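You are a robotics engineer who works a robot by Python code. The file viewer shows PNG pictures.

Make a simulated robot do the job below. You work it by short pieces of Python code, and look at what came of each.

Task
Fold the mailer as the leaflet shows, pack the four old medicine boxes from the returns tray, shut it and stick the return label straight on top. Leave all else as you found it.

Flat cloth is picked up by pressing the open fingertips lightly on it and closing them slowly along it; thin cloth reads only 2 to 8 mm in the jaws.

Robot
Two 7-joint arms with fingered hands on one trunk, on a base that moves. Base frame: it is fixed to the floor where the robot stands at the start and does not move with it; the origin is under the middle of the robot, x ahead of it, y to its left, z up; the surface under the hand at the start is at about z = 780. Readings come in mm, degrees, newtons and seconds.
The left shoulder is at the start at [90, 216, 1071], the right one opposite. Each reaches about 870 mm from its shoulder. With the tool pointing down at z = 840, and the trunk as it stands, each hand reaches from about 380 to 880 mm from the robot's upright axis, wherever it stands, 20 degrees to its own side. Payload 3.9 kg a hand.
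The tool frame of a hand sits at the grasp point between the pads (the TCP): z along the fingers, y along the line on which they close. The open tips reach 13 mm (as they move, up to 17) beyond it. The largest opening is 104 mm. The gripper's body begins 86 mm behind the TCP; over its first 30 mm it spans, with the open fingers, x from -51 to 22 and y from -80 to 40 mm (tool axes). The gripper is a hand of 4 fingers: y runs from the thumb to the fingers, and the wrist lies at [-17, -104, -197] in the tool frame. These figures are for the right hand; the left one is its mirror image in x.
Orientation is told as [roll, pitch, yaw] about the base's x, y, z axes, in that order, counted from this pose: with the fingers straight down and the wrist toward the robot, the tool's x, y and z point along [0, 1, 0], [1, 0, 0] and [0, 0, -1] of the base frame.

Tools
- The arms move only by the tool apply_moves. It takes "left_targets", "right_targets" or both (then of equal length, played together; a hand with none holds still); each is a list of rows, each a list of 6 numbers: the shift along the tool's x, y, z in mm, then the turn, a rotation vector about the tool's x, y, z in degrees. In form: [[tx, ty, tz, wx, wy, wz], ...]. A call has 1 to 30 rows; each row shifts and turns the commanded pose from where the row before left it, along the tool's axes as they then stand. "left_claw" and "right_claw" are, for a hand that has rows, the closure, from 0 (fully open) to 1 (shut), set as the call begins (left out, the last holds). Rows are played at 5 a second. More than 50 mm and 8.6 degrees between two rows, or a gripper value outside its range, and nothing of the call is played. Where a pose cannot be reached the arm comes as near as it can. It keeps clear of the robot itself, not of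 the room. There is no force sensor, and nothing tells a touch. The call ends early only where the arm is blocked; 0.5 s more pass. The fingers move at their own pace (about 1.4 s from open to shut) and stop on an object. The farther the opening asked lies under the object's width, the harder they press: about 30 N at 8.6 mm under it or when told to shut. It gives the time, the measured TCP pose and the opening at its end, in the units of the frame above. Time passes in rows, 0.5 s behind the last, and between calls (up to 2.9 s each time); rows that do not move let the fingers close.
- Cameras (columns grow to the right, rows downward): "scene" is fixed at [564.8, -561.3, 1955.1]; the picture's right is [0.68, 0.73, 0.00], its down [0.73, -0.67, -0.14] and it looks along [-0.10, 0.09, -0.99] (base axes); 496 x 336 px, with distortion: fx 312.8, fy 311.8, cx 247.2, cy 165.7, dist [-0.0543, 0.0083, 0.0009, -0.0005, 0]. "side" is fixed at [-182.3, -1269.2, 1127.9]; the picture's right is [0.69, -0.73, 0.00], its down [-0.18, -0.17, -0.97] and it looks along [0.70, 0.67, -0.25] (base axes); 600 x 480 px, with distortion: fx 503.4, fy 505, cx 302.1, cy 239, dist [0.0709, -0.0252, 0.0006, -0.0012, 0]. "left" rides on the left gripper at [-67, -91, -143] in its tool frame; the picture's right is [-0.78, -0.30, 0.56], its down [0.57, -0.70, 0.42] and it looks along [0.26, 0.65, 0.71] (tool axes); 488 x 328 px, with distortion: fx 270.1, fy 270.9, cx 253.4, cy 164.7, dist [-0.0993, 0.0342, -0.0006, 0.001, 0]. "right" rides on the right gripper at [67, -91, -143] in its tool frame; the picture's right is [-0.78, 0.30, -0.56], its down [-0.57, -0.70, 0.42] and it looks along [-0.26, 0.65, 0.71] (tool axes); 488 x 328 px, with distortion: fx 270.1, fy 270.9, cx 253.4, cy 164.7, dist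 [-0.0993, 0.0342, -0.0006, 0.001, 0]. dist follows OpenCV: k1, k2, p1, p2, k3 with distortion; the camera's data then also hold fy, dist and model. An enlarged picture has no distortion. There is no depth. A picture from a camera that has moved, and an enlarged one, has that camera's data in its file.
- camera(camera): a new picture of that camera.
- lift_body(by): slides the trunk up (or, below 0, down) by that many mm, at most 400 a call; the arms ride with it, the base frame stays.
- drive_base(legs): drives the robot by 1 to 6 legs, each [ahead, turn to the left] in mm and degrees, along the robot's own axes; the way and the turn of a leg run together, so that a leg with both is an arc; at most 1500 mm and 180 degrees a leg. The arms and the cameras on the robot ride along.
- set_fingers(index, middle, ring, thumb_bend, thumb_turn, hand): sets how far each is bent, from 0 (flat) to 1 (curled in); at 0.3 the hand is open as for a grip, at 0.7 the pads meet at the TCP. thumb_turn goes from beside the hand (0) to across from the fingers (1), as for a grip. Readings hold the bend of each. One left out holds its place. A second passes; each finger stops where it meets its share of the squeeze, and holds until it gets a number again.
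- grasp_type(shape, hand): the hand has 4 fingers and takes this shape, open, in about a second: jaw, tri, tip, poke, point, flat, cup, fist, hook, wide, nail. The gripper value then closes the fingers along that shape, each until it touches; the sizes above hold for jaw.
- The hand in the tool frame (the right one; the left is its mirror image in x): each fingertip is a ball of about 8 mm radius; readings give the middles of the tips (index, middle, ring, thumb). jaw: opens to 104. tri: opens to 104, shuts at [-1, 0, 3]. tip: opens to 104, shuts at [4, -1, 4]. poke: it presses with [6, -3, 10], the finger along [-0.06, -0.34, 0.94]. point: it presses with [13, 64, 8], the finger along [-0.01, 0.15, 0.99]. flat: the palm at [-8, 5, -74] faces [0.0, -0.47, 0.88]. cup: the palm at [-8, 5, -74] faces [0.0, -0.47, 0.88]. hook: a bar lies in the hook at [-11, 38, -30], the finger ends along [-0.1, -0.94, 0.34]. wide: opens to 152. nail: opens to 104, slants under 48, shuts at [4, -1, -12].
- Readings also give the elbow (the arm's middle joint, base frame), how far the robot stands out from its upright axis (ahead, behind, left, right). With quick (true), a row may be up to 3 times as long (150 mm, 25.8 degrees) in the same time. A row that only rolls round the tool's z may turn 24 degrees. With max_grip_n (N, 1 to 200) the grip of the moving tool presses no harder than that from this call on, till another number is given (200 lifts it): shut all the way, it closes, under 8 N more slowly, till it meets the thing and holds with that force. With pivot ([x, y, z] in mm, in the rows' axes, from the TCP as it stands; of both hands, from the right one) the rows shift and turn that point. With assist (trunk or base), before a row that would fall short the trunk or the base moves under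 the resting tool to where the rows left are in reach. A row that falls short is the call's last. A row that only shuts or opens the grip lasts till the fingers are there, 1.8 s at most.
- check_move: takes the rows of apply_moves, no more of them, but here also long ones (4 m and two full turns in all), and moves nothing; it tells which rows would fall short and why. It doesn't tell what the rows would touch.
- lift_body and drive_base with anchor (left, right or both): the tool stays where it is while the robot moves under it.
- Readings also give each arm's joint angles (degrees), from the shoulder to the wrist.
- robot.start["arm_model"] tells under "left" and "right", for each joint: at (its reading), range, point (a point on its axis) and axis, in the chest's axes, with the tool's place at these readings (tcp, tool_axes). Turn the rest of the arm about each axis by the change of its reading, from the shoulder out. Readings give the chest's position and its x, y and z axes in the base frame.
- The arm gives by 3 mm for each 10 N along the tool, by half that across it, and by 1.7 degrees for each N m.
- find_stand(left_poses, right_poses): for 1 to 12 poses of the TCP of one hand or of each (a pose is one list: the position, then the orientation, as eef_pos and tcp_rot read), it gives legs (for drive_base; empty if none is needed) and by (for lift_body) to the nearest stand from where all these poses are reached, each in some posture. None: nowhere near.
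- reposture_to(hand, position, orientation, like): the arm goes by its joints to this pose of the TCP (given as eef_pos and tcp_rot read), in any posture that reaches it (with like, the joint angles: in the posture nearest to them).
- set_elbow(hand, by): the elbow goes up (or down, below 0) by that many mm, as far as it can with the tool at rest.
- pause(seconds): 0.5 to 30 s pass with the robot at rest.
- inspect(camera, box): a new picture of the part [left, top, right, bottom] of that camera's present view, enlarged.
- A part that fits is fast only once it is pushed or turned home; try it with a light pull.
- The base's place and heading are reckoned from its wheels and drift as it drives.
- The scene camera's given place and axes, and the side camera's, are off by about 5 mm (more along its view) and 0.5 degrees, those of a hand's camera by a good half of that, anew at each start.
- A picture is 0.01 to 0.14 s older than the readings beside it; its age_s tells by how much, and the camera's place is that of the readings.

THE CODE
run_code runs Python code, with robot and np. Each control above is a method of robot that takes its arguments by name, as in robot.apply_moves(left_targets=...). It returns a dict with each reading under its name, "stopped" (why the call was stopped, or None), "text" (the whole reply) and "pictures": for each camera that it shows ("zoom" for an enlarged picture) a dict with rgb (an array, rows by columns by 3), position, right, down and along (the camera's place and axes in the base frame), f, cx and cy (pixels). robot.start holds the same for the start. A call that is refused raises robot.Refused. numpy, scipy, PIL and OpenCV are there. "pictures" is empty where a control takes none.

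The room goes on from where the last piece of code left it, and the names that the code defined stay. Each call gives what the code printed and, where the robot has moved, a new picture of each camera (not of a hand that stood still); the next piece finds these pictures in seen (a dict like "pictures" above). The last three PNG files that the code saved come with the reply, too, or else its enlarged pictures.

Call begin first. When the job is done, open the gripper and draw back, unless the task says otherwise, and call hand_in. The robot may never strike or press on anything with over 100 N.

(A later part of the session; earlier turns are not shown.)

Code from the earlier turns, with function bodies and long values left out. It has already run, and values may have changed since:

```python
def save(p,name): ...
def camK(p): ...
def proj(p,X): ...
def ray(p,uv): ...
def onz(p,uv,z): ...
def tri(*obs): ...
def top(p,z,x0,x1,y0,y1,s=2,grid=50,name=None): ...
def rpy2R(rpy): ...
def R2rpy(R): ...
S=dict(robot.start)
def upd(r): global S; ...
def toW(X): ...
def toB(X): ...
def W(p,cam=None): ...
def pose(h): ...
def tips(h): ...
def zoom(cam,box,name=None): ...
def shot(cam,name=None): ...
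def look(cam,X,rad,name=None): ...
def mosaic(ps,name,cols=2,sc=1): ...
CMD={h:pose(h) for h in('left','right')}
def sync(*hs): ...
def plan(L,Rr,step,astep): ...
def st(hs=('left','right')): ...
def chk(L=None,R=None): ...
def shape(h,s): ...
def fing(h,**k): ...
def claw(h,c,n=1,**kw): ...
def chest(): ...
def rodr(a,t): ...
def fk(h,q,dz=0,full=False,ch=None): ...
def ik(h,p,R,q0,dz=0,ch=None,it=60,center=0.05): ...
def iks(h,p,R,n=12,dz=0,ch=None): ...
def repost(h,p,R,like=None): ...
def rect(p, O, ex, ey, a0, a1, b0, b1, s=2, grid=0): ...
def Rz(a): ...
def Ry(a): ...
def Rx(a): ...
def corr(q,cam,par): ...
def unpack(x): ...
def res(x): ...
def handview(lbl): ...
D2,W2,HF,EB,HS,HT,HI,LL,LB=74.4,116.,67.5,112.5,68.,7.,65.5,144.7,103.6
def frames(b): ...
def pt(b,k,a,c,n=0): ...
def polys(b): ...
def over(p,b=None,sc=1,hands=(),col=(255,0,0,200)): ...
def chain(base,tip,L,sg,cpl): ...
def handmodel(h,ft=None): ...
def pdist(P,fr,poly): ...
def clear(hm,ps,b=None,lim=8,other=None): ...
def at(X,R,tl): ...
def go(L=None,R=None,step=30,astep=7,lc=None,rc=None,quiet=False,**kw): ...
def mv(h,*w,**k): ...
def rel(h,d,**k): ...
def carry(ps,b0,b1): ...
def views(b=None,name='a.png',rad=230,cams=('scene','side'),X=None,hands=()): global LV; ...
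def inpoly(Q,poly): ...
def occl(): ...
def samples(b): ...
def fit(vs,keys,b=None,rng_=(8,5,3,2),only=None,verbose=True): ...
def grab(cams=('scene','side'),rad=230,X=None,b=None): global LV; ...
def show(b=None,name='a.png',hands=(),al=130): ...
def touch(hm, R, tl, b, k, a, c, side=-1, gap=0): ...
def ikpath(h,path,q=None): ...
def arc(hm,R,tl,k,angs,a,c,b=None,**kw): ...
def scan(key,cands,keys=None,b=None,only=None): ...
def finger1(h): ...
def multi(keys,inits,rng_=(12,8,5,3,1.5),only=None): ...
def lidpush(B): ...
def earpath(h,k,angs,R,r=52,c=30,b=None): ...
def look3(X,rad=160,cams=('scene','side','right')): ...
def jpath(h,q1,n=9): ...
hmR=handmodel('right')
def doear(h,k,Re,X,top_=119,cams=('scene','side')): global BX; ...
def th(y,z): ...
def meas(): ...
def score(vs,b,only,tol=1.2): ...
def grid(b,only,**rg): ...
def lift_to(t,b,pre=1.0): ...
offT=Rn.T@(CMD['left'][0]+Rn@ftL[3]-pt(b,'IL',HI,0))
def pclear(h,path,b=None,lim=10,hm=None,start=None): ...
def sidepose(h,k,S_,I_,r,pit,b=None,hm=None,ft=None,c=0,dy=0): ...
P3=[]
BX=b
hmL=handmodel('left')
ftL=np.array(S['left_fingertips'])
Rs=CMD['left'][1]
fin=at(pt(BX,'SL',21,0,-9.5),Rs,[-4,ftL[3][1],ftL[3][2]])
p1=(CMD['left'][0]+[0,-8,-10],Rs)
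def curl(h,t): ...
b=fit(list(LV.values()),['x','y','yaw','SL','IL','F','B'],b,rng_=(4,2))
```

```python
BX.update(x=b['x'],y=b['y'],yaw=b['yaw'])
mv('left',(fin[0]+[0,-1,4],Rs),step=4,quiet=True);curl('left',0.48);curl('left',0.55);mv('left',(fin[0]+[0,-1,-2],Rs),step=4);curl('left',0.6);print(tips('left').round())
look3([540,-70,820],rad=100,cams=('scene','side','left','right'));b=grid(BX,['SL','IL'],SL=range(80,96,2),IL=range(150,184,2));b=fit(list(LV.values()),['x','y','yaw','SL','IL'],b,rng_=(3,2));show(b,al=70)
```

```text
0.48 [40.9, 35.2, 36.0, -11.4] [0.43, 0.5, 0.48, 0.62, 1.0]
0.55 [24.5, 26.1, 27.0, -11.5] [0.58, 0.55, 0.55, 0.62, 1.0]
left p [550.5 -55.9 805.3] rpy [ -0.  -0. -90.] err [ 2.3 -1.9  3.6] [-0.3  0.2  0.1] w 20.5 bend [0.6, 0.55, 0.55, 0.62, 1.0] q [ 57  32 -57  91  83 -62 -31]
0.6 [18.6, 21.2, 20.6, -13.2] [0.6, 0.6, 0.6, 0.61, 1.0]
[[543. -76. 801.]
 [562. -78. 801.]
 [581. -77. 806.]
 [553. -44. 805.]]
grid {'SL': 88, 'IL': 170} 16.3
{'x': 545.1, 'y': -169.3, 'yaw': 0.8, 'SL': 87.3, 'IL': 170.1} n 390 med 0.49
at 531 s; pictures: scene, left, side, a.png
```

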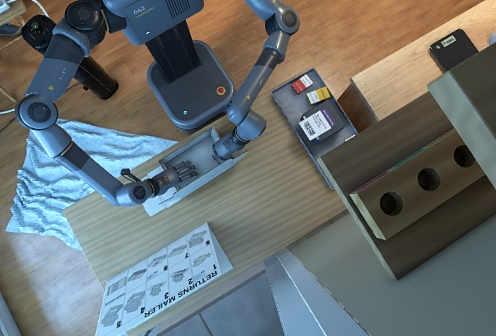

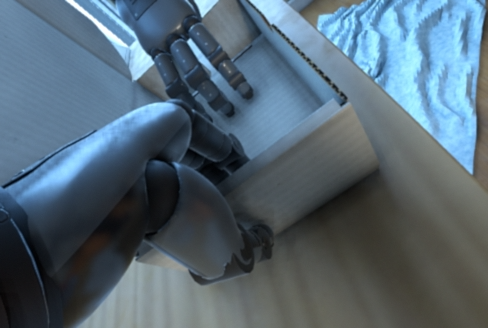

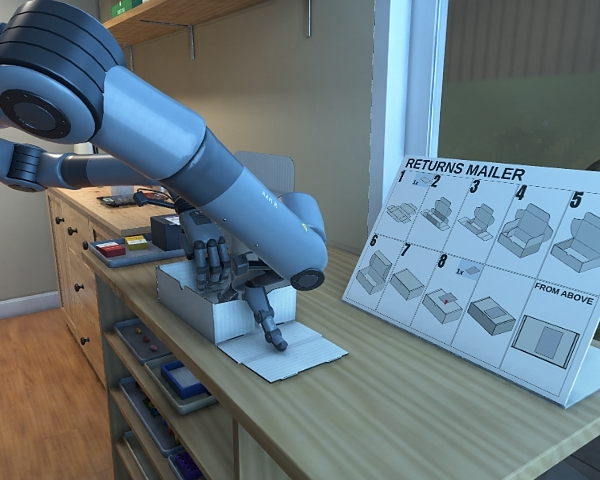

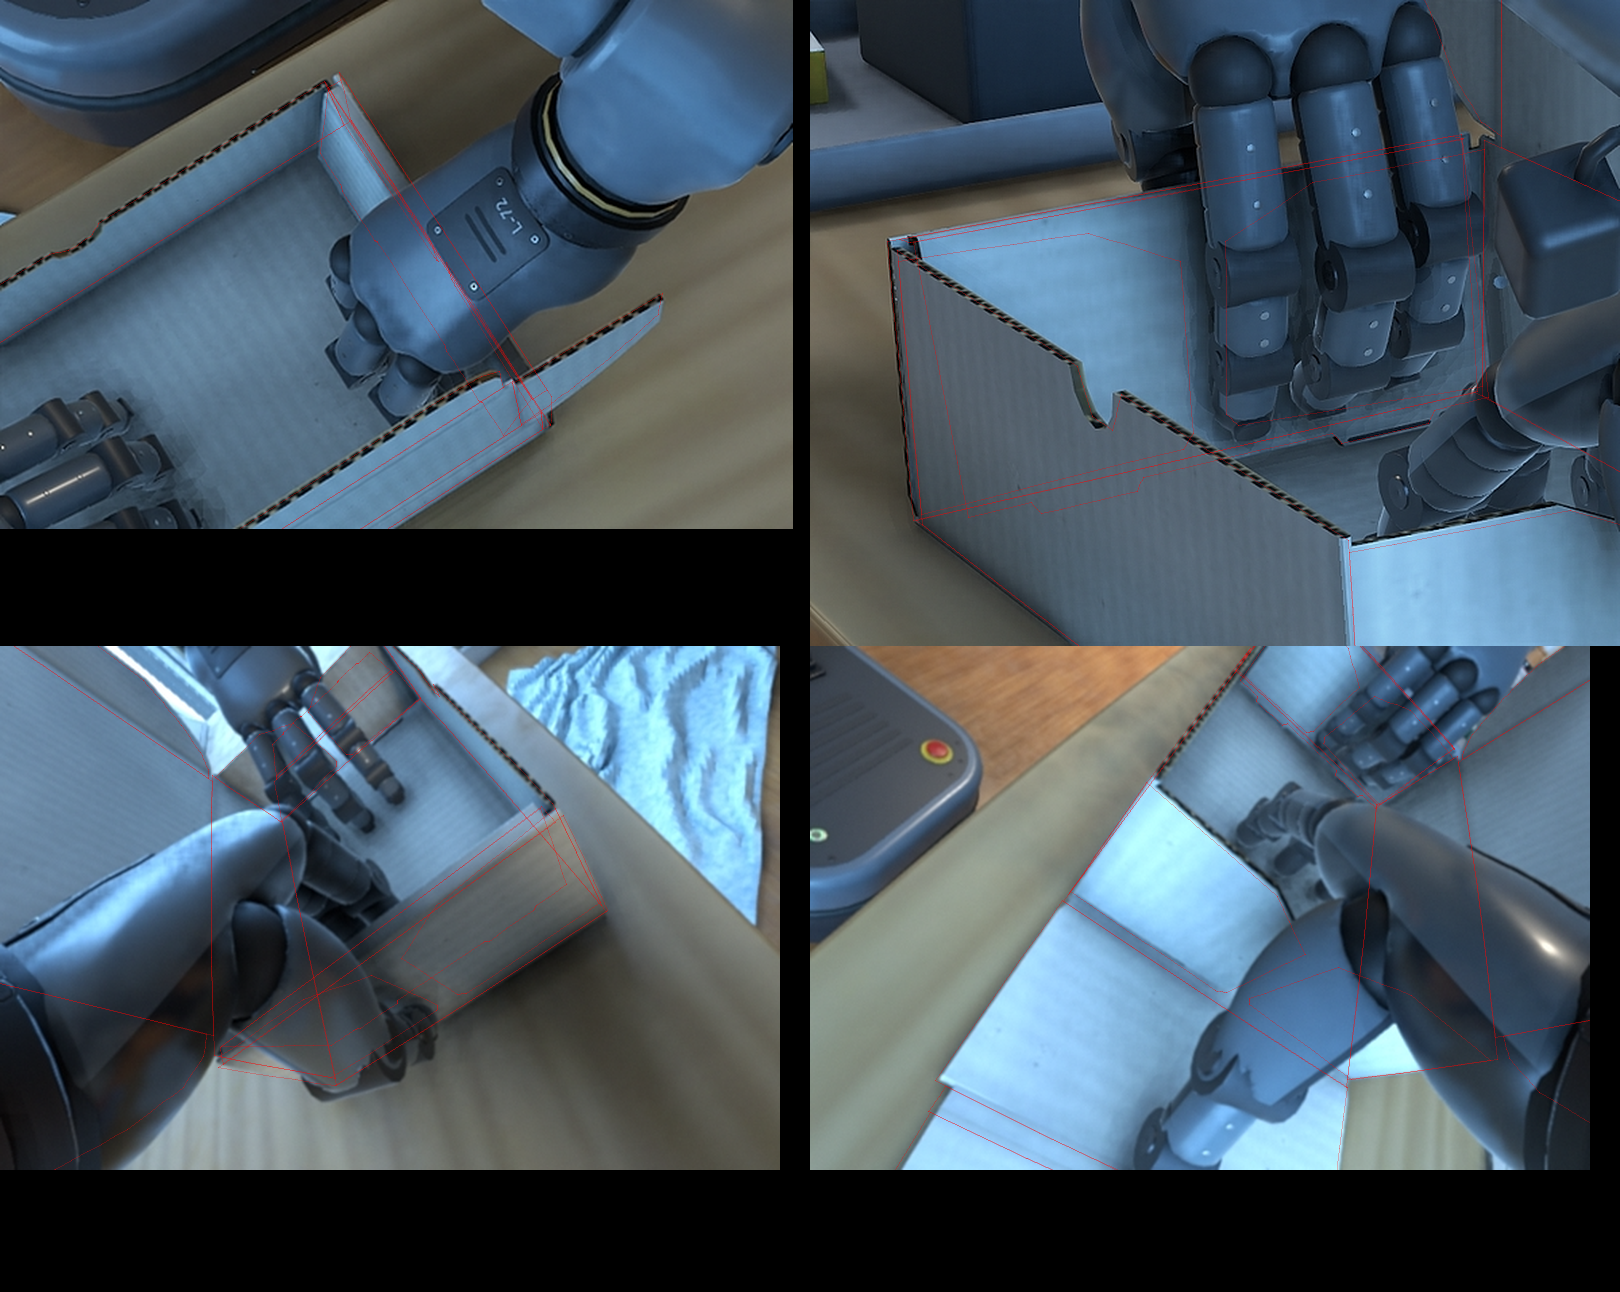

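```python
curl('left',0.64)
print(tips('left'))
curl('left',0.70)
print(tips('left'))
X=pt(BX,'base',0,110,20)
look3(X,130,cams=('scene','side','left'))
```

```text
0.64 [10.9, 11.9, 12.0, -14.4] [0.69, 0.67, 0.67, 0.6, 1.0]
[[542.94949109 -70.46272544 803.20304925]
 [561.4485983  -71.40696117 801.94549159]
 [580.46362239 -71.41102772 806.17973797]
 [553.96936448 -45.10823655 805.38760497]]
0.7 [7.1, 6.0, 6.7, -15.2] [0.7, 0.7, 0.7, 0.6, 1.0]
[[543.33399679 -65.76580798 800.67381402]
 [561.53184903 -64.63523676 800.53245502]
 [580.23820454 -65.2766676  803.5058084 ]
 [553.60213974 -43.4130799  804.56107372]]
at 533 s; pictures: scene, left, side, 795_zoom.png, 797_zoom.png
```

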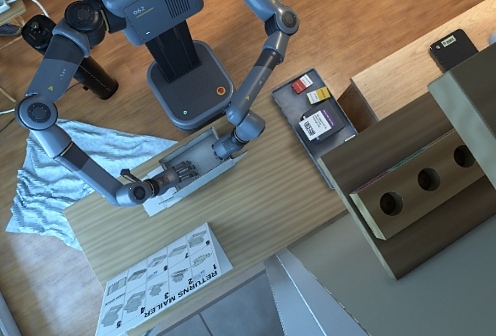

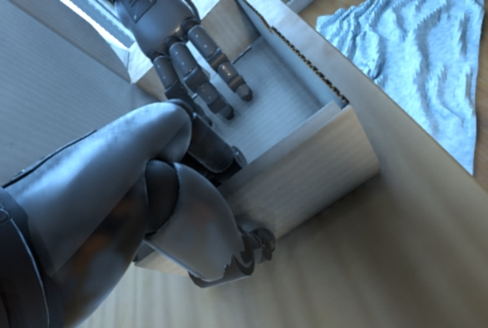

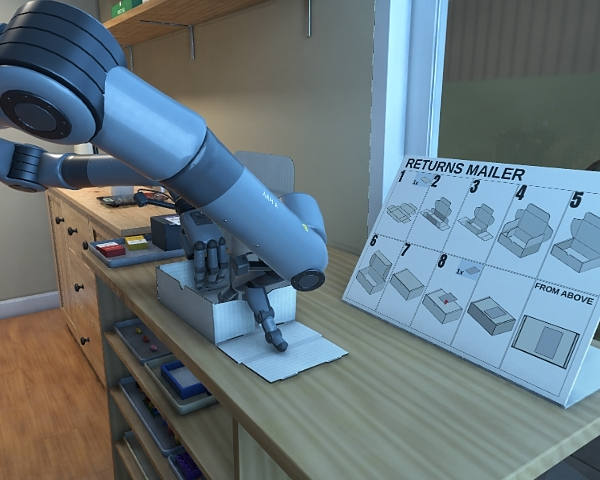

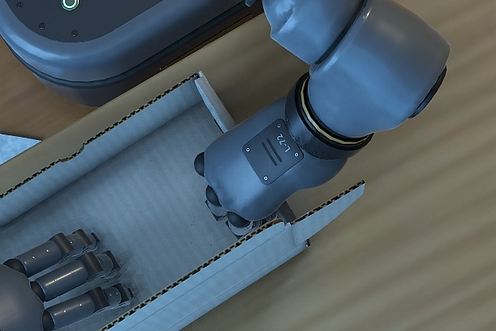

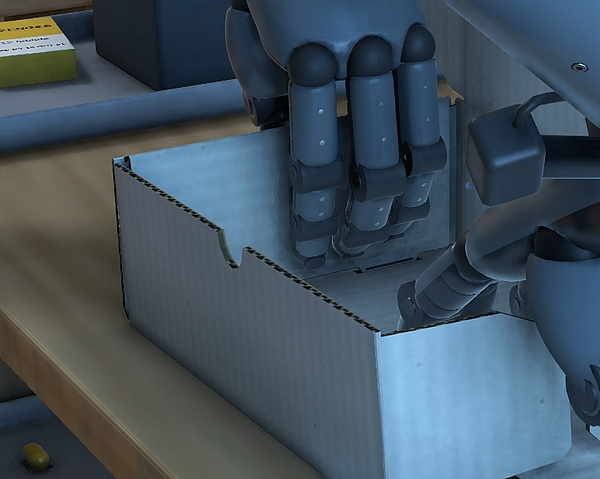

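```python
X=pt(BX,'base',0,109,0)
a=look('side',X,70,'z1.png')
print(S['left'] if 'left' in S else S.keys())
```

```text
dict_keys(['stopped', 'text', 'time', 'left_eef_pos', 'left_tcp_rot', 'left_gripper_width', 'left_shape', 'left_bend', 'left_fingertips', 'left_joint angles', 'left_elbow', 'right_eef_pos', 'right_tcp_rot', 'right_gripper_width', 'right_shape', 'right_bend', 'right_fingertips', 'right_joint angles', 'right_elbow', 'trunk travel left (down, up)', 'robot x, y, heading', 'stands out', 'chest position', 'chest axes', 'pictures', 'arm_model', "right joints allow a turn about the tool's z of", "left joints allow a turn about the tool's z of"])
at 533 s; pictures: z1.png
```

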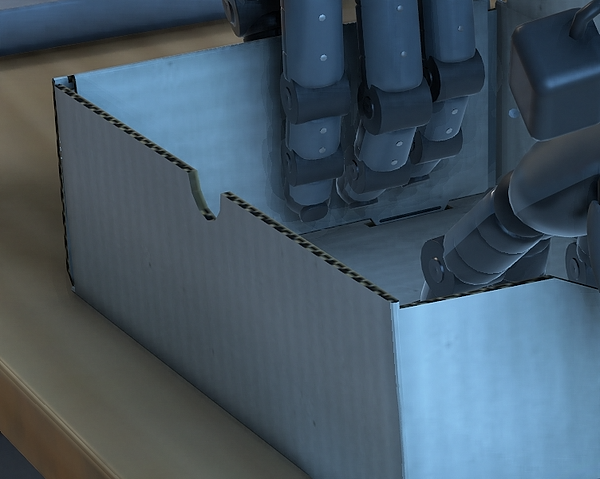

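```python
curl('left',0.76)
print(tips('left'))
robot.pause(seconds=2)
a=look('side',X,50,'z0.png')
curl('left',0.6)
print(tips('left'))
a=look('side',X,50,'z1.png')
```

```text
0.76 [8.5, 7.7, 6.7, -14.0] [0.7, 0.7, 0.7, 0.6, 1.0]
[[543.56763519 -66.90782937 801.00909653]
 [561.67138287 -66.10454237 801.47712455]
 [580.29326963 -65.08313378 804.54013905]
 [553.99530679 -44.3809602  804.77921988]]
0.6 [19.9, 21.2, 19.8, -13.8] [0.61, 0.6, 0.6, 0.6, 1.0]
[[540.39907563 -75.27032021 798.652492  ]
 [560.51042194 -76.39434668 798.75405184]
 [581.32048815 -74.78971372 803.13769156]
 [551.83034271 -41.4438801  803.414643  ]]
at 537 s; pictures: scene, left, side, z0.png, z1.png
```

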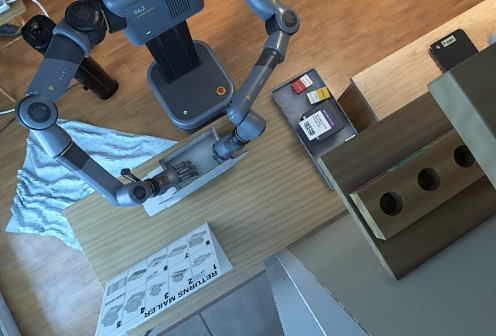

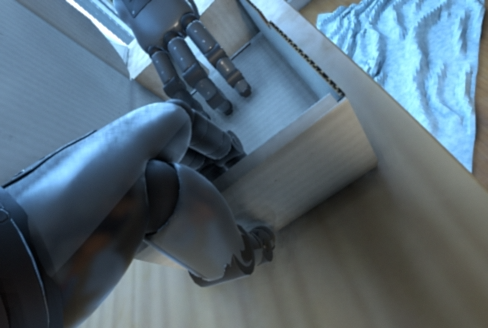

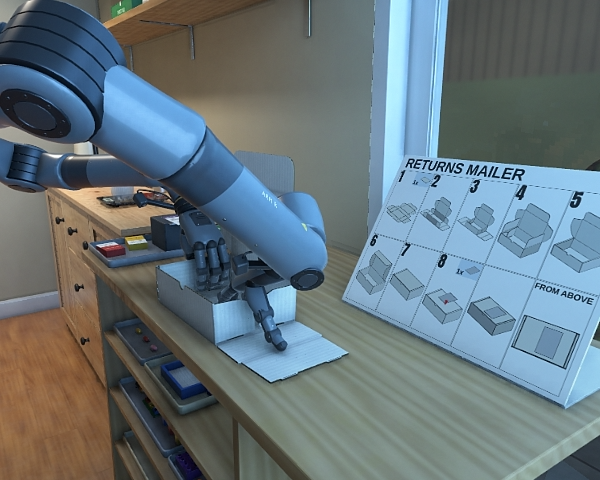

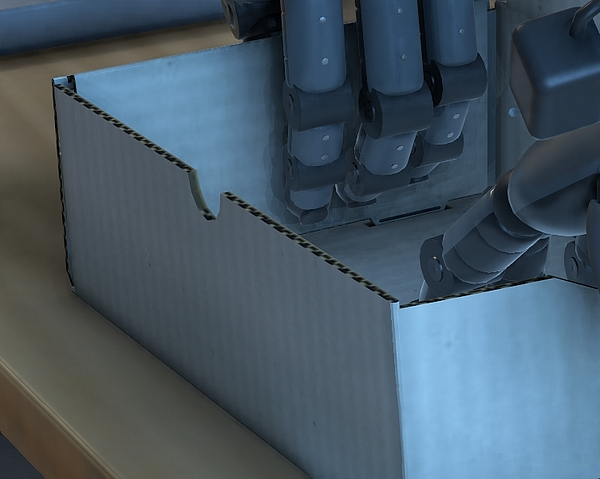

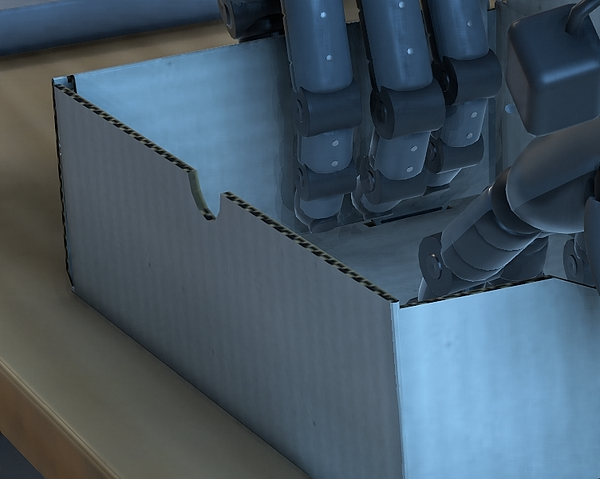

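```python
curl('left',0.45)
p,R_=pose('left')
print(p, R2rpy(R_), CMD['left'][0])
rel('left',[0,5,0])
rel('left',[0,0,100],step=25)
print(tips('left'))
a=look('side',X,50,'z1.png')
a=look('scene',X,70,'z2.png')
```

```text
0.45 [39.8, 40.2, 40.3, -13.8] [0.45, 0.45, 0.45, 0.61, 1.0]
[549.76273429 -55.30520762 803.4       ] [ -0.3  -0.3 -89.6] [548.1976138 -53.9790516 801.7      ]
left p [549.4 -49.2 803.6] rpy [ -0.  -0. -90.] err [ 1.3 -0.3  1.9] [-0.3  0.3  0.1] w 41.1 bend [0.45, 0.45, 0.45, 0.61, 1.0] q [ 56  32 -57  91  84 -62 -32]
left p [552.2 -50.1 904.1] rpy [ -0.  -0. -90.] err [ 4.  -1.1  2.4] [-0.3  0.2  0.1] w 41.1 bend [0.45, 0.45, 0.45, 0.61, 1.0] q [ 63  35 -51  96  88 -71 -26]
[[543.21304953 -90.01705999 900.84092327]
 [562.91463966 -90.24706748 900.47425871]
 [585.02797452 -90.13407279 904.29756275]
 [554.55822915 -36.29654064 904.41900927]]
at 540 s; pictures: scene, left, side, z1.png, z2.png
```

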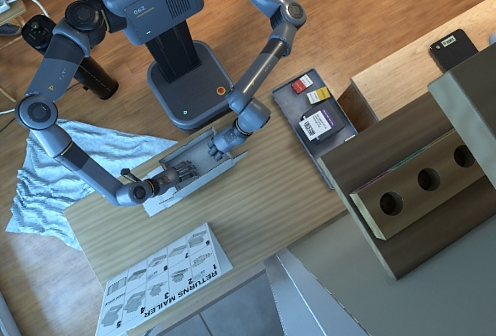

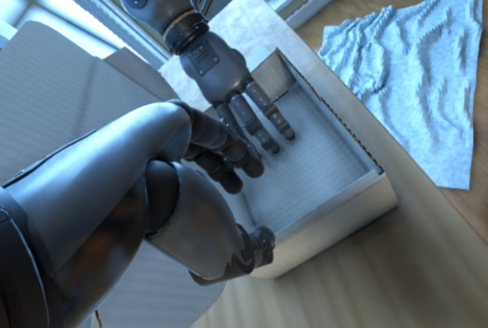

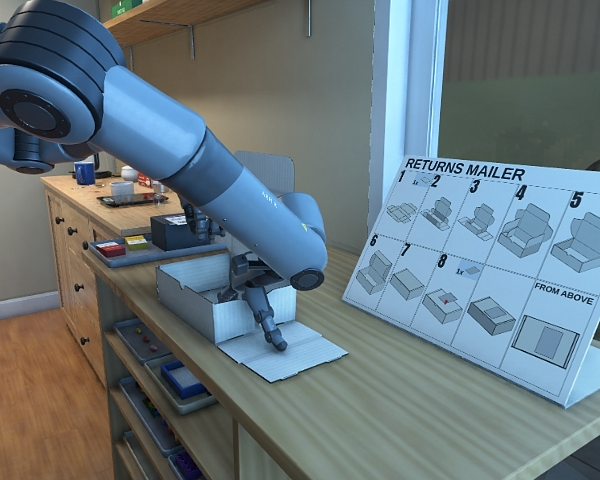

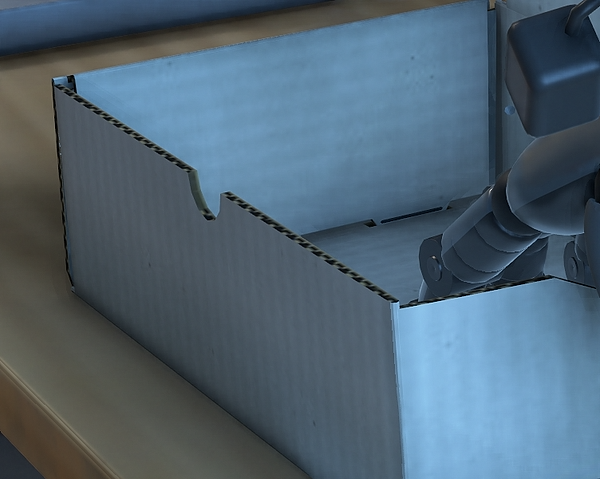

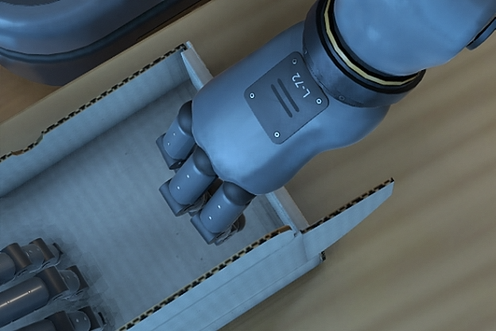

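```python
BX['SL']=90; BX['IL']=180
print(pt(BX,'IL',HI,0), pt(BX,'UL',3,0), pt(BX,'SL',HS,0))
print(CMD['right'], pose('right')[0])
rel('right',[0,0,25],step=15)
rel('right',[0,-10,110],step=30)
sync('left')
rel('left',[0,10,30])
shape('left','wide')
hmLw=handmodel('left')
print(type(hmLw), len(hmLw))
print(tips('left'))
print(S['left_fingertips'])
```

```text
[543.53340236 -59.89417254 784.        ] [543.47785442 -55.89455825 849.5       ] [543.43619347 -52.89484754 849.5       ]
(array([ 534.81251001, -286.63913057,  769.80233576]), array([[-9.99933234e-01, -1.15395373e-02,  6.04761521e-04],
       [-1.15553735e-02,  9.98562861e-01, -5.23324620e-02],
       [-7.76203815e-19, -5.23359562e-02, -9.98629535e-01]])) [ 537.84264438 -281.11488735  778.6       ]
right p [ 536.3 -283.7  796. ] rpy [-0.  3. 90.] err [1.5 3.  1.2] [ 0.  -0.3 -0.2] w 149.7 bend [0.14, 0.19, 0.12, 0.0, 0.96] q [  82   76 -117   80  -25   54   73]
right p [ 537.8 -296.   906.6] rpy [-0.  3. 90.] err [3.  0.6 1.8] [-0.1 -0.4 -0.2] w 150.6 bend [0.14, 0.16, 0.12, 0.0, 0.96] q [  95   84 -117   84  -29   64   81]
left p [550.1 -41.1 934.6] rpy [ -0.  -0. -90.] err [-3.9 -1.   2.2] [0. 0. 0.] w 41.1 bend [0.45, 0.45, 0.45, 0.61, 1.0] q [ 64  38 -49  98  91 -73 -25]
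<class 'tuple'> 3
[[ 535.96734173 -122.69957916  948.36206363]
 [ 561.15752592 -122.5301104   946.5301518 ]
 [ 587.24829585 -120.04315848  947.88543578]
 [ 550.12028774   41.09949753  947.01054809]]
[[-14.8, 81.6, -13.4], [10.4, 81.6, -11.7], [36.5, 79.3, -13.2], [0.5, -82.1, -12.7]]
at 545 s; pictures: scene, right, left, side
```

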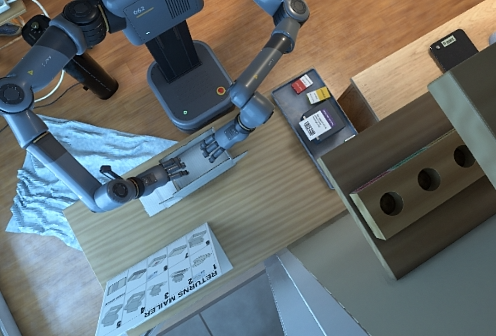

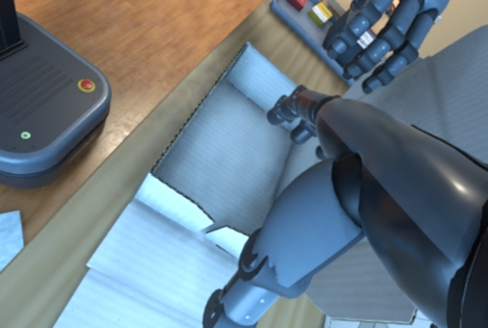

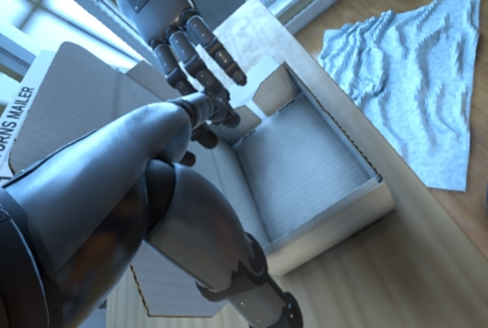

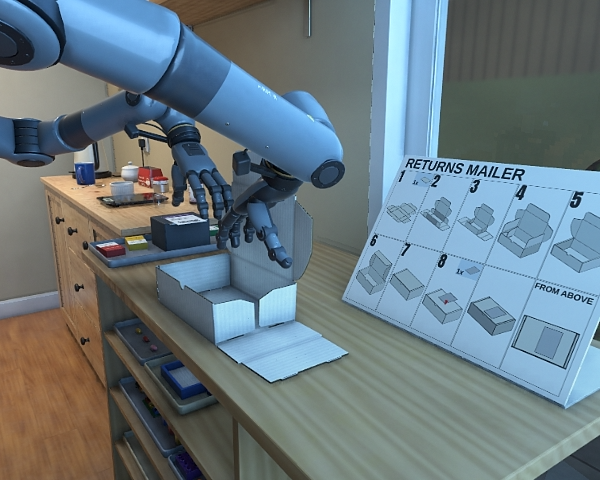

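```python
print([np.shape(x) for x in hmLw])
ftLw=np.array(S['left_fingertips'])
for pit in (3,10,20):
  for bb_ in (35,20,0):
    Rh=rpy2R([0,pit,-90])
    hold=at(pt(BX,'base',0,bb_,9),Rh,ftLw[1])
    print(pit,bb_,np.round(hold[0]),clear(hmLw,hold,BX))
```

```text
[(151, 3), (151,), (151,)]
3 35 [534. -52. 783.] {'base': ('midT', -0.5), 'UL': ('palm', 7.8), 'table': ('midT', 2.5)}
3 20 [534. -67. 783.] {'base': ('midT', -0.5), 'table': ('midT', 2.5)}
3 0 [535. -87. 783.] {'base': ('midT', -0.5), 'SL': ('th1', -2.7), 'UL': ('th1', -2.9), 'IL': ('th1', 2.2), 'table': ('midT', 2.5)}
10 35 [534. -51. 793.] {'base': ('midT', -0.5), 'table': ('midT', 2.5)}
10 20 [534. -66. 793.] {'base': ('midT', -0.5), 'table': ('midT', 2.5)}
10 0 [535. -86. 793.] {'base': ('midT', -0.5), 'SL': ('th1', 3.6), 'UL': ('th1', 3.4), 'IL': ('th1', 7.7), 'table': ('midT', 2.5)}
20 35 [534. -53. 807.] {'base': ('midT', -0.5), 'table': ('midT', 2.5)}
20 20 [534. -68. 807.] {'base': ('midT', -0.5), 'table': ('midT', 2.5)}
20 0 [535. -88. 807.] {'base': ('midT', -0.5), 'table': ('midT', 2.5)}
at 545 s; pictures: none, as the robot has not moved
```

```python
sync('right')
Rn=rpy2R([0,-7,90.8])
print(chk(R=[(np.array([545,-420,900.]),Rn)]))
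```

```text
every row is in reach
right fingertips at the last pose, as now bent (base frame): [[286.0, -761.0, 925.0], [312.0, -764.0, 924.0], [338.0, -769.0, 928.0], [271.0, -925.0, 904.0]]
at 545 s; pictures: scene, side
```

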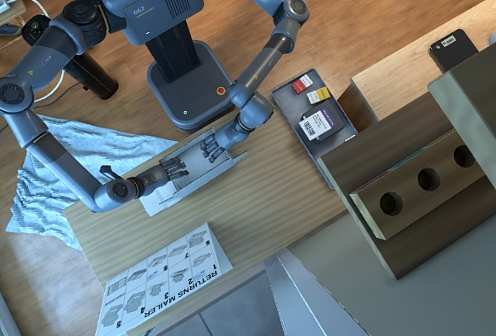

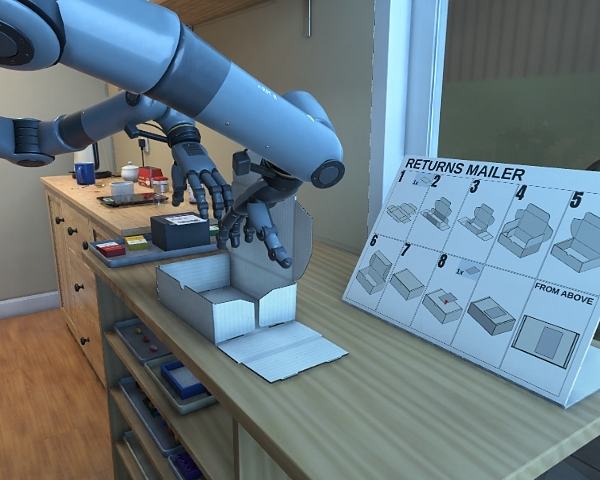

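```python
mv('right',(np.array([545,-430,900.]),Rn))
shape('right','nail'); claw('right',0.3); claw('right',0.55)
ftR=np.array(S['right_fingertips']); print(ftR, ftL)
vs=grab(cams=('scene','side'),rad=260,X=[545,-230,820])
b1=fit(vs,['x','y','yaw','F','B','SR','IR','FR','BR'],BX,rng_=(4,3,2))
show(b1)
```

```text
right p [ 541.7 -431.5  900.5] rpy [-0. -7. 91.] err [-3.3 -1.5  0.5] [ 0.4 -0.2  0.2] w 150.6 bend [0.14, 0.16, 0.12, 0.0, 0.96] q [  80   81 -114   55  -14   86   58]
[[  9.8  30.8 -12.1]
 [-10.9  -2.9 -45.7]
 [-29.7  -7.  -53.8]
 [  0.7 -32.1 -12.5]] [[-15.7  95.4 -23.8]
 [ 11.5 107.2 -22.5]
 [ 38.2  97.3 -23.9]
 [ -0.4  -8.5   1.2]]
{'x': 544.5, 'y': -168.1, 'yaw': 0.9, 'F': 89.7, 'B': 86.9, 'SR': 0.3, 'IR': -0.3, 'FR': 88.0, 'BR': 92.4} n 560 med 0.36
at 550 s; pictures: scene, right, side, a.png
```

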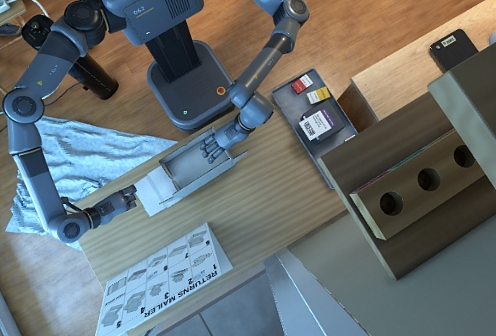

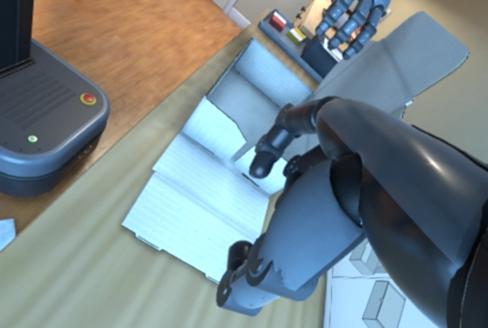

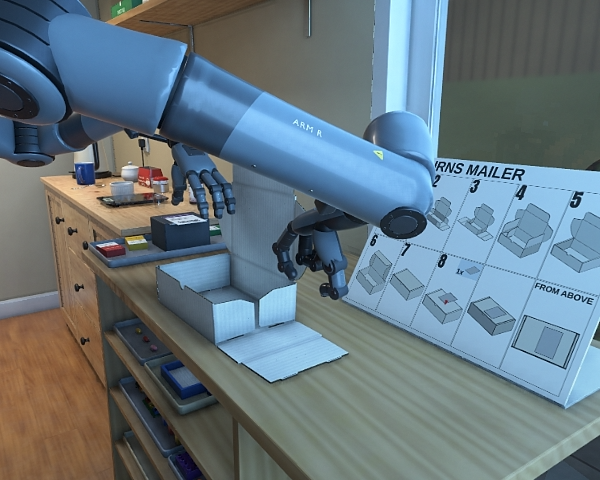

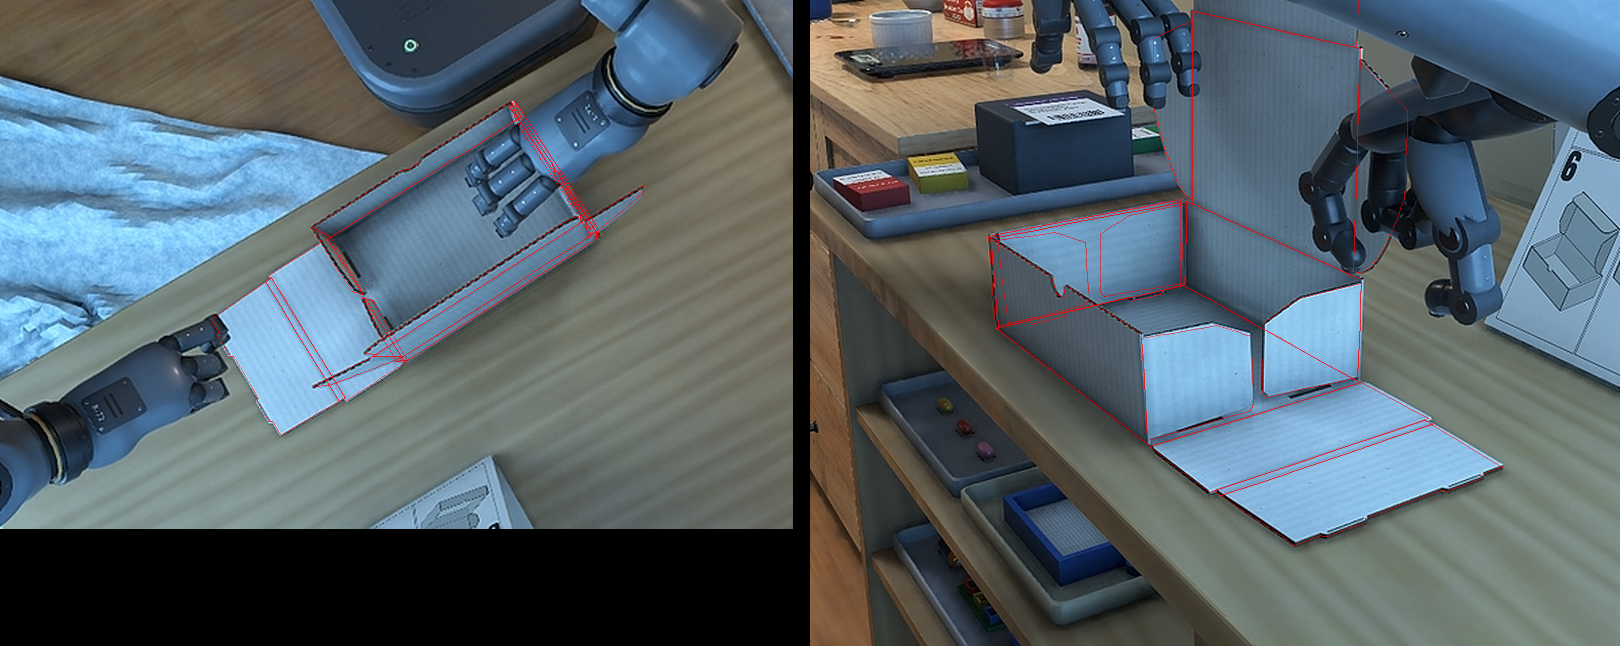

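```python
BX.update(b1); BX['SR']=0; BX['IR']=0
sync()
Rh=rpy2R([0,10,-90+BX['yaw']])
hold=at(pt(BX,'base',0,35,9),Rh,ftLw[1])
path=[(hold[0]+[0,0,120],Rh),(hold[0]+[0,0,15],Rh)]
print(pclear('left',path))
mv('left',*path)
print(tips('left'))
rel('left',[0,0,-24],step=8)
print(tips('left'))
E=pt(BX,'IR',HI,0); print(E)
Rn=rpy2R([0,-7,90+BX['yaw']])
p0=at(np.array([E[0],E[1]-22,800]),Rn,ftR[3])
print(pclear('right',[p0]))
mv('right',p0)
print(tips('right'))
```

```text
{}
left p [533.  -49.2 808.4] rpy [  0.  10. -89.] err [0.8 1.7 0.3] [-0.   0.   0.1] w 151.3 bend [0.14, 0.16, 0.13, 0.0, 0.96] q [ 62  32 -63  94  79 -68 -22]
[[ 520.16367102 -132.41261431  809.51219369]
 [ 545.19576161 -134.03291131  806.20476595]
 [ 571.49629347 -133.83386484  811.13451284]
 [ 531.51166049   31.10288133  837.08656261]]
left p [532.3 -50.4 789.3] rpy [  1.   9. -89.] err [0.1 0.5 5.2] [-1.5 -0.5  0. ] w 151.3 bend [0.14, 0.16, 0.13, 0.0, 0.96] q [ 60  32 -64  93  78 -65 -24]
[[ 519.3450828  -133.49826069  792.45927641]
 [ 545.2880448  -134.88999953  790.59225055]
 [ 570.6587014  -134.94274389  794.58436799]
 [ 530.69170088   30.66484337  815.87229673]]
[ 548.51315336 -424.60531339  781.5       ]
{}
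right p [ 549.7 -412.7  793.3] rpy [-0. -7. 91.] err [1.  0.5 1.8] [ 0.3 -0.1  0.1] w 46.6 bend [0.62, 0.93, 0.95, 0.4, 1.0] q [  70   71 -117   49   -7   79   50]
[[ 539.38676342 -383.85055118  809.19852884]
 [ 560.68291472 -421.18536605  838.2798895 ]
 [ 579.55489779 -425.9568895   845.82580356]
 [ 549.57444625 -446.12524064  801.61867588]]
at 554 s; pictures: scene, right, left, side
```

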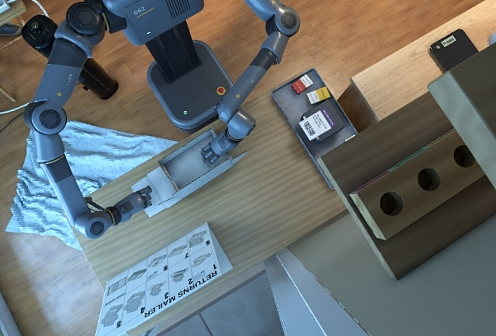

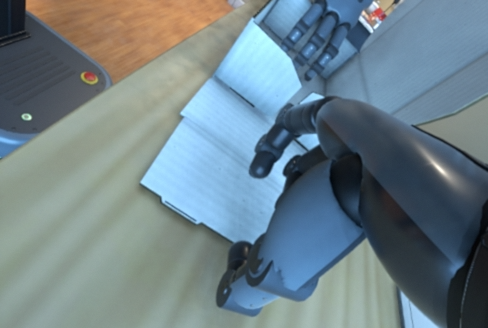

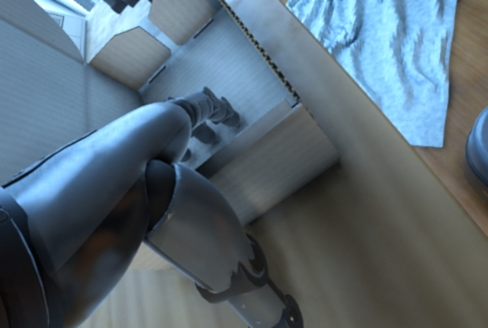

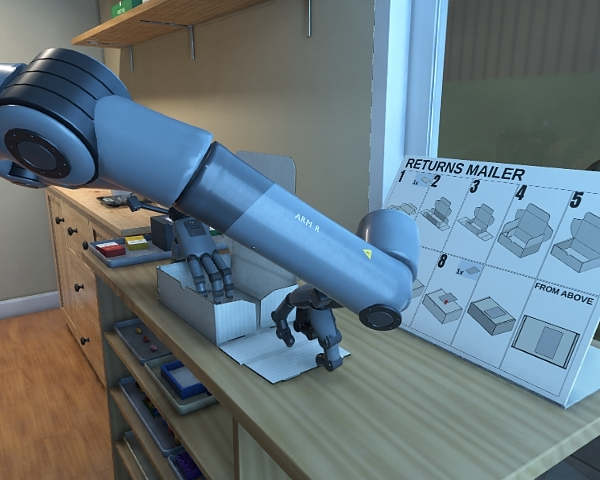

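```python
rel('left',[0,0,-3],quiet=True)
def thumbat(dy,z): return at(np.array([E[0],E[1]-dy,z]),Rn,ftR[3])
mv('right',thumbat(22,787),step=6); print(tips('right')[3])
look('side',E,40,'z0.png')
mv('right',thumbat(3,787),step=5); print(tips('right')[3])
look('side',E,40,'z1.png')
mv('right',thumbat(2,798),thumbat(0,812),step=5); print(tips('right')[3])
look('side',E+[0,40,10],80,'z2.png')
```

```text
right p [ 550.2 -413.4  779.1] rpy [-0. -7. 91.] err [ 1.5 -0.2  0.6] [ 0.2 -0.2 -0. ] w 46.4 bend [0.62, 0.93, 0.95, 0.4, 1.0] q [  68   69 -116   47   -6   79   49]
[ 551.1484751  -446.95317918  787.76499225]
right p [ 549.6 -401.4  779.7] rpy [-0. -7. 91.] err [ 0.9 -7.2  1.2] [-0.2 -0.1 -0.2] w 47.3 bend [0.62, 0.93, 0.95, 0.4, 1.0] q [  69   70 -116   51   -7   76   51]
[ 549.65316136 -435.48466157  787.71955748]
right p [ 550.2 -395.2  803.5] rpy [ 0. -7. 91.] err [ 1.6 -4.  -0. ] [-0.1 -0.  -0.2] w 45.9 bend [0.62, 0.93, 0.95, 0.4, 1.0] q [  72   73 -115   54   -9   76   54]
[ 549.24972216 -428.51498145  812.87130749]
at 559 s; pictures: scene, right, side, z0.png, z1.png, z2.png
```

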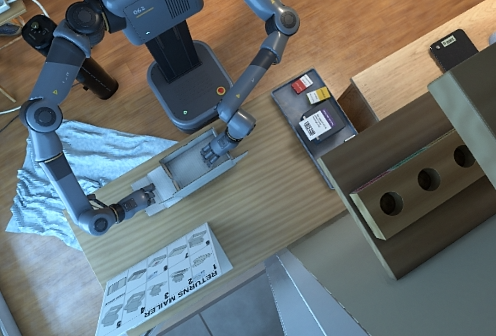

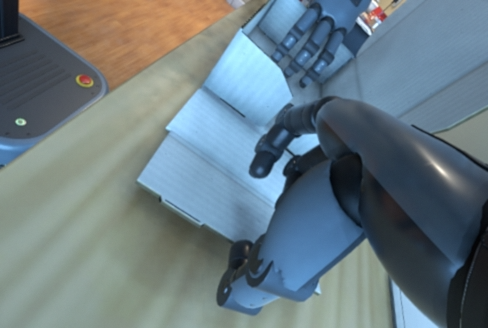

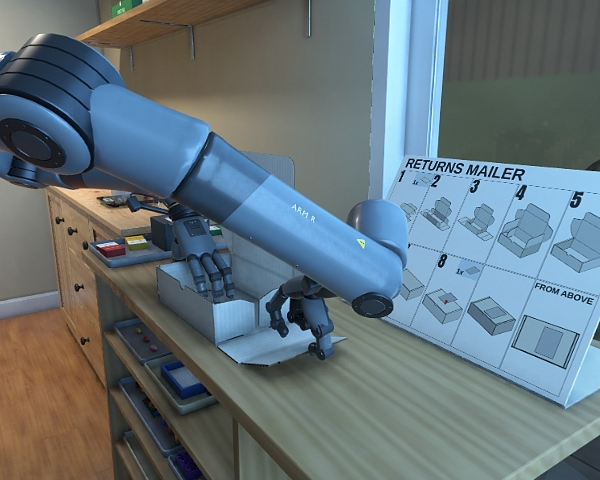

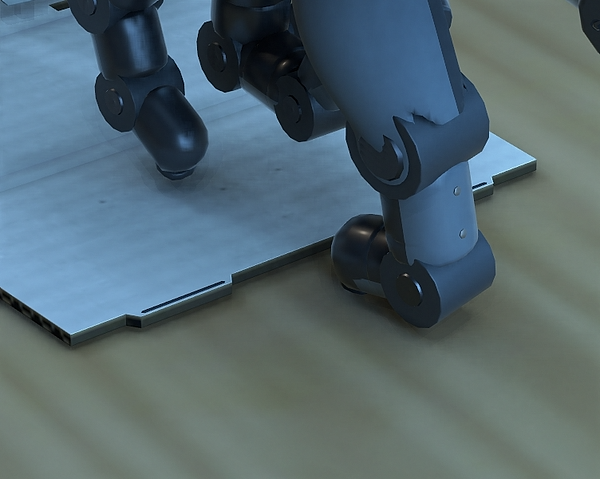

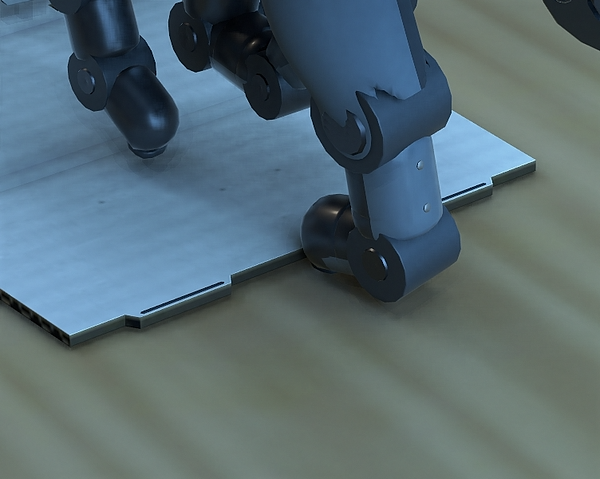

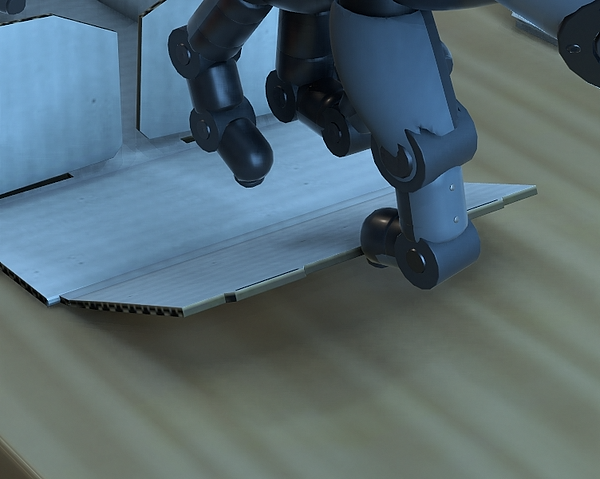

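```python
print(offT)
def lift_toR(t,b,pre=1.0):
    Rq=rpy2R([0,-7+max(0,t-20)*0.8,90+b['yaw']]);Ee=pt(dict(b,IR=t),'IR',HI-pre,0)
    return at(Ee+Rq@offT,Rq,ftR[3])
for t in (20,28,36,44,52,60):
    p_=lift_toR(t,BX); print(t,np.round(p_[0]+p_[1]@ftR[3],1), clear(handmodel('right'),p_,dict(BX,IR=t)))
grab(cams=('scene','side'),rad=120,X=E+[0,50,10])
b1=grid(BX,('IR','SR','UR'),SR=np.arange(-1,12,1.),IR=np.arange(5,35,1.))
print(pt(b1,'IR',HI,0), tips('right')[3])
```

```text
[ 0.02753247 -4.2897395  -5.18907145]
20 [ 548.5 -424.5  809.4] {'IR': ('thT', -3.3)}
28 [ 548.4 -420.2  818.6] {'IR': ('thT', -3.3)}
36 [ 548.3 -414.7  827.2] {'IR': ('thT', -3.2)}
44 [ 548.2 -408.1  834.9] {'IR': ('thT', -3.2)}
52 [ 548.1 -400.5  841.7] {'IR': ('thT', -3.2)}
60 [ 548.  -392.1  847.4] {'FR': ('idx1', 3.9), 'IR': ('thT', -3.1)}
grid {'SR': np.float64(2.0), 'IR': np.float64(15.0)} 21.5
[ 548.4660138  -421.6062208   804.17884568] [ 549.24972216 -428.51498145  812.87130749]
at 559 s; pictures: 850_zoom.png, 852_zoom.png
```

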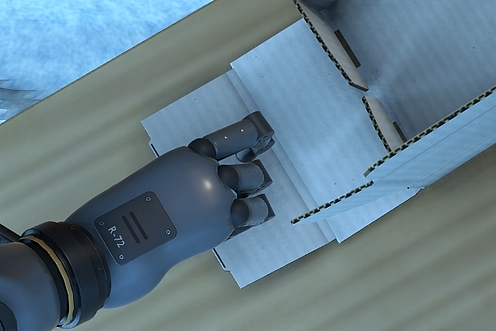

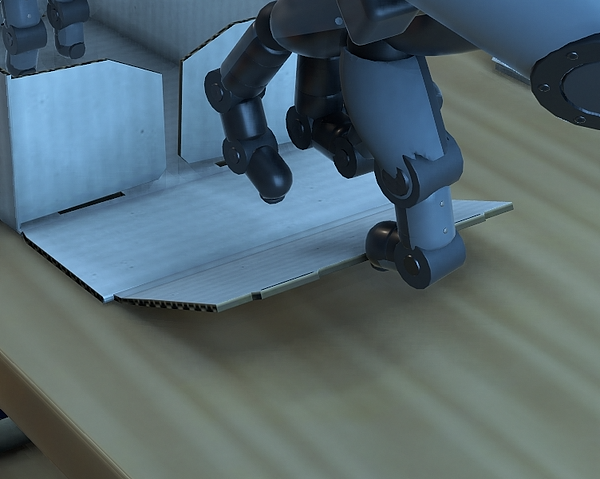

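```python
for t in (26,34,42):
    mv('right',lift_toR(t,BX),step=6,astep=4); print(t,tips('right')[3])
look('side',E+[0,40,20],80,'z0.png')
for t in (50,58):
    mv('right',lift_toR(t,BX),step=6,astep=4); print(t,tips('right')[3])
look('side',E+[0,40,20],80,'z1.png')
```

```text
right p [ 549.2 -393.5  806. ] rpy [-0. -2. 91.] err [ 0.6 -4.7  0.9] [-0.2 -0.  -0.3] w 45.8 bend [0.62, 0.93, 0.95, 0.4, 1.0] q [  75   74 -117   59  -14   71   56]
26 [ 549.71909401 -426.03805283  817.77186782]
right p [ 550.  -389.2  811.5] rpy [-0.  4. 91.] err [ 1.5 -4.1  1.2] [-0.1 -0.2 -0.3] w 46.5 bend [0.62, 0.93, 0.95, 0.4, 1.0] q [  80   76 -119   64  -20   66   62]
34 [ 549.50031511 -419.5986723   826.82237299]
right p [ 549.5 -385.1  816.7] rpy [-0. 11. 91.] err [ 1.  -4.5  1.8] [ 0.  -0.3 -0.2] w 46.3 bend [0.62, 0.93, 0.95, 0.4, 1.0] q [  84   77 -121   68  -28   62   68]
42 [ 549.94068045 -414.37629133  835.71551889]
right p [ 548.7 -379.4  822.1] rpy [-0. 17. 90.] err [ 0.2 -4.   3.4] [-0.1 -0.4 -0.4] w 45.4 bend [0.62, 0.93, 0.95, 0.41, 1.0] q [  89   77 -123   72  -35   59   76]
50 [ 547.75301295 -405.40234547  843.47183393]
right p [ 550.1 -373.2  823.4] rpy [-0. 24. 90.] err [ 1.7 -3.4  1.6] [-0.1 -0.1 -0.4] w 46.3 bend [0.62, 0.93, 0.95, 0.4, 1.0] q [  91   76 -122   74  -44   58   84]
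58 [ 550.03917233 -397.33739129  848.71139792]
at 563 s; pictures: scene, right, side, z0.png, z1.png
```

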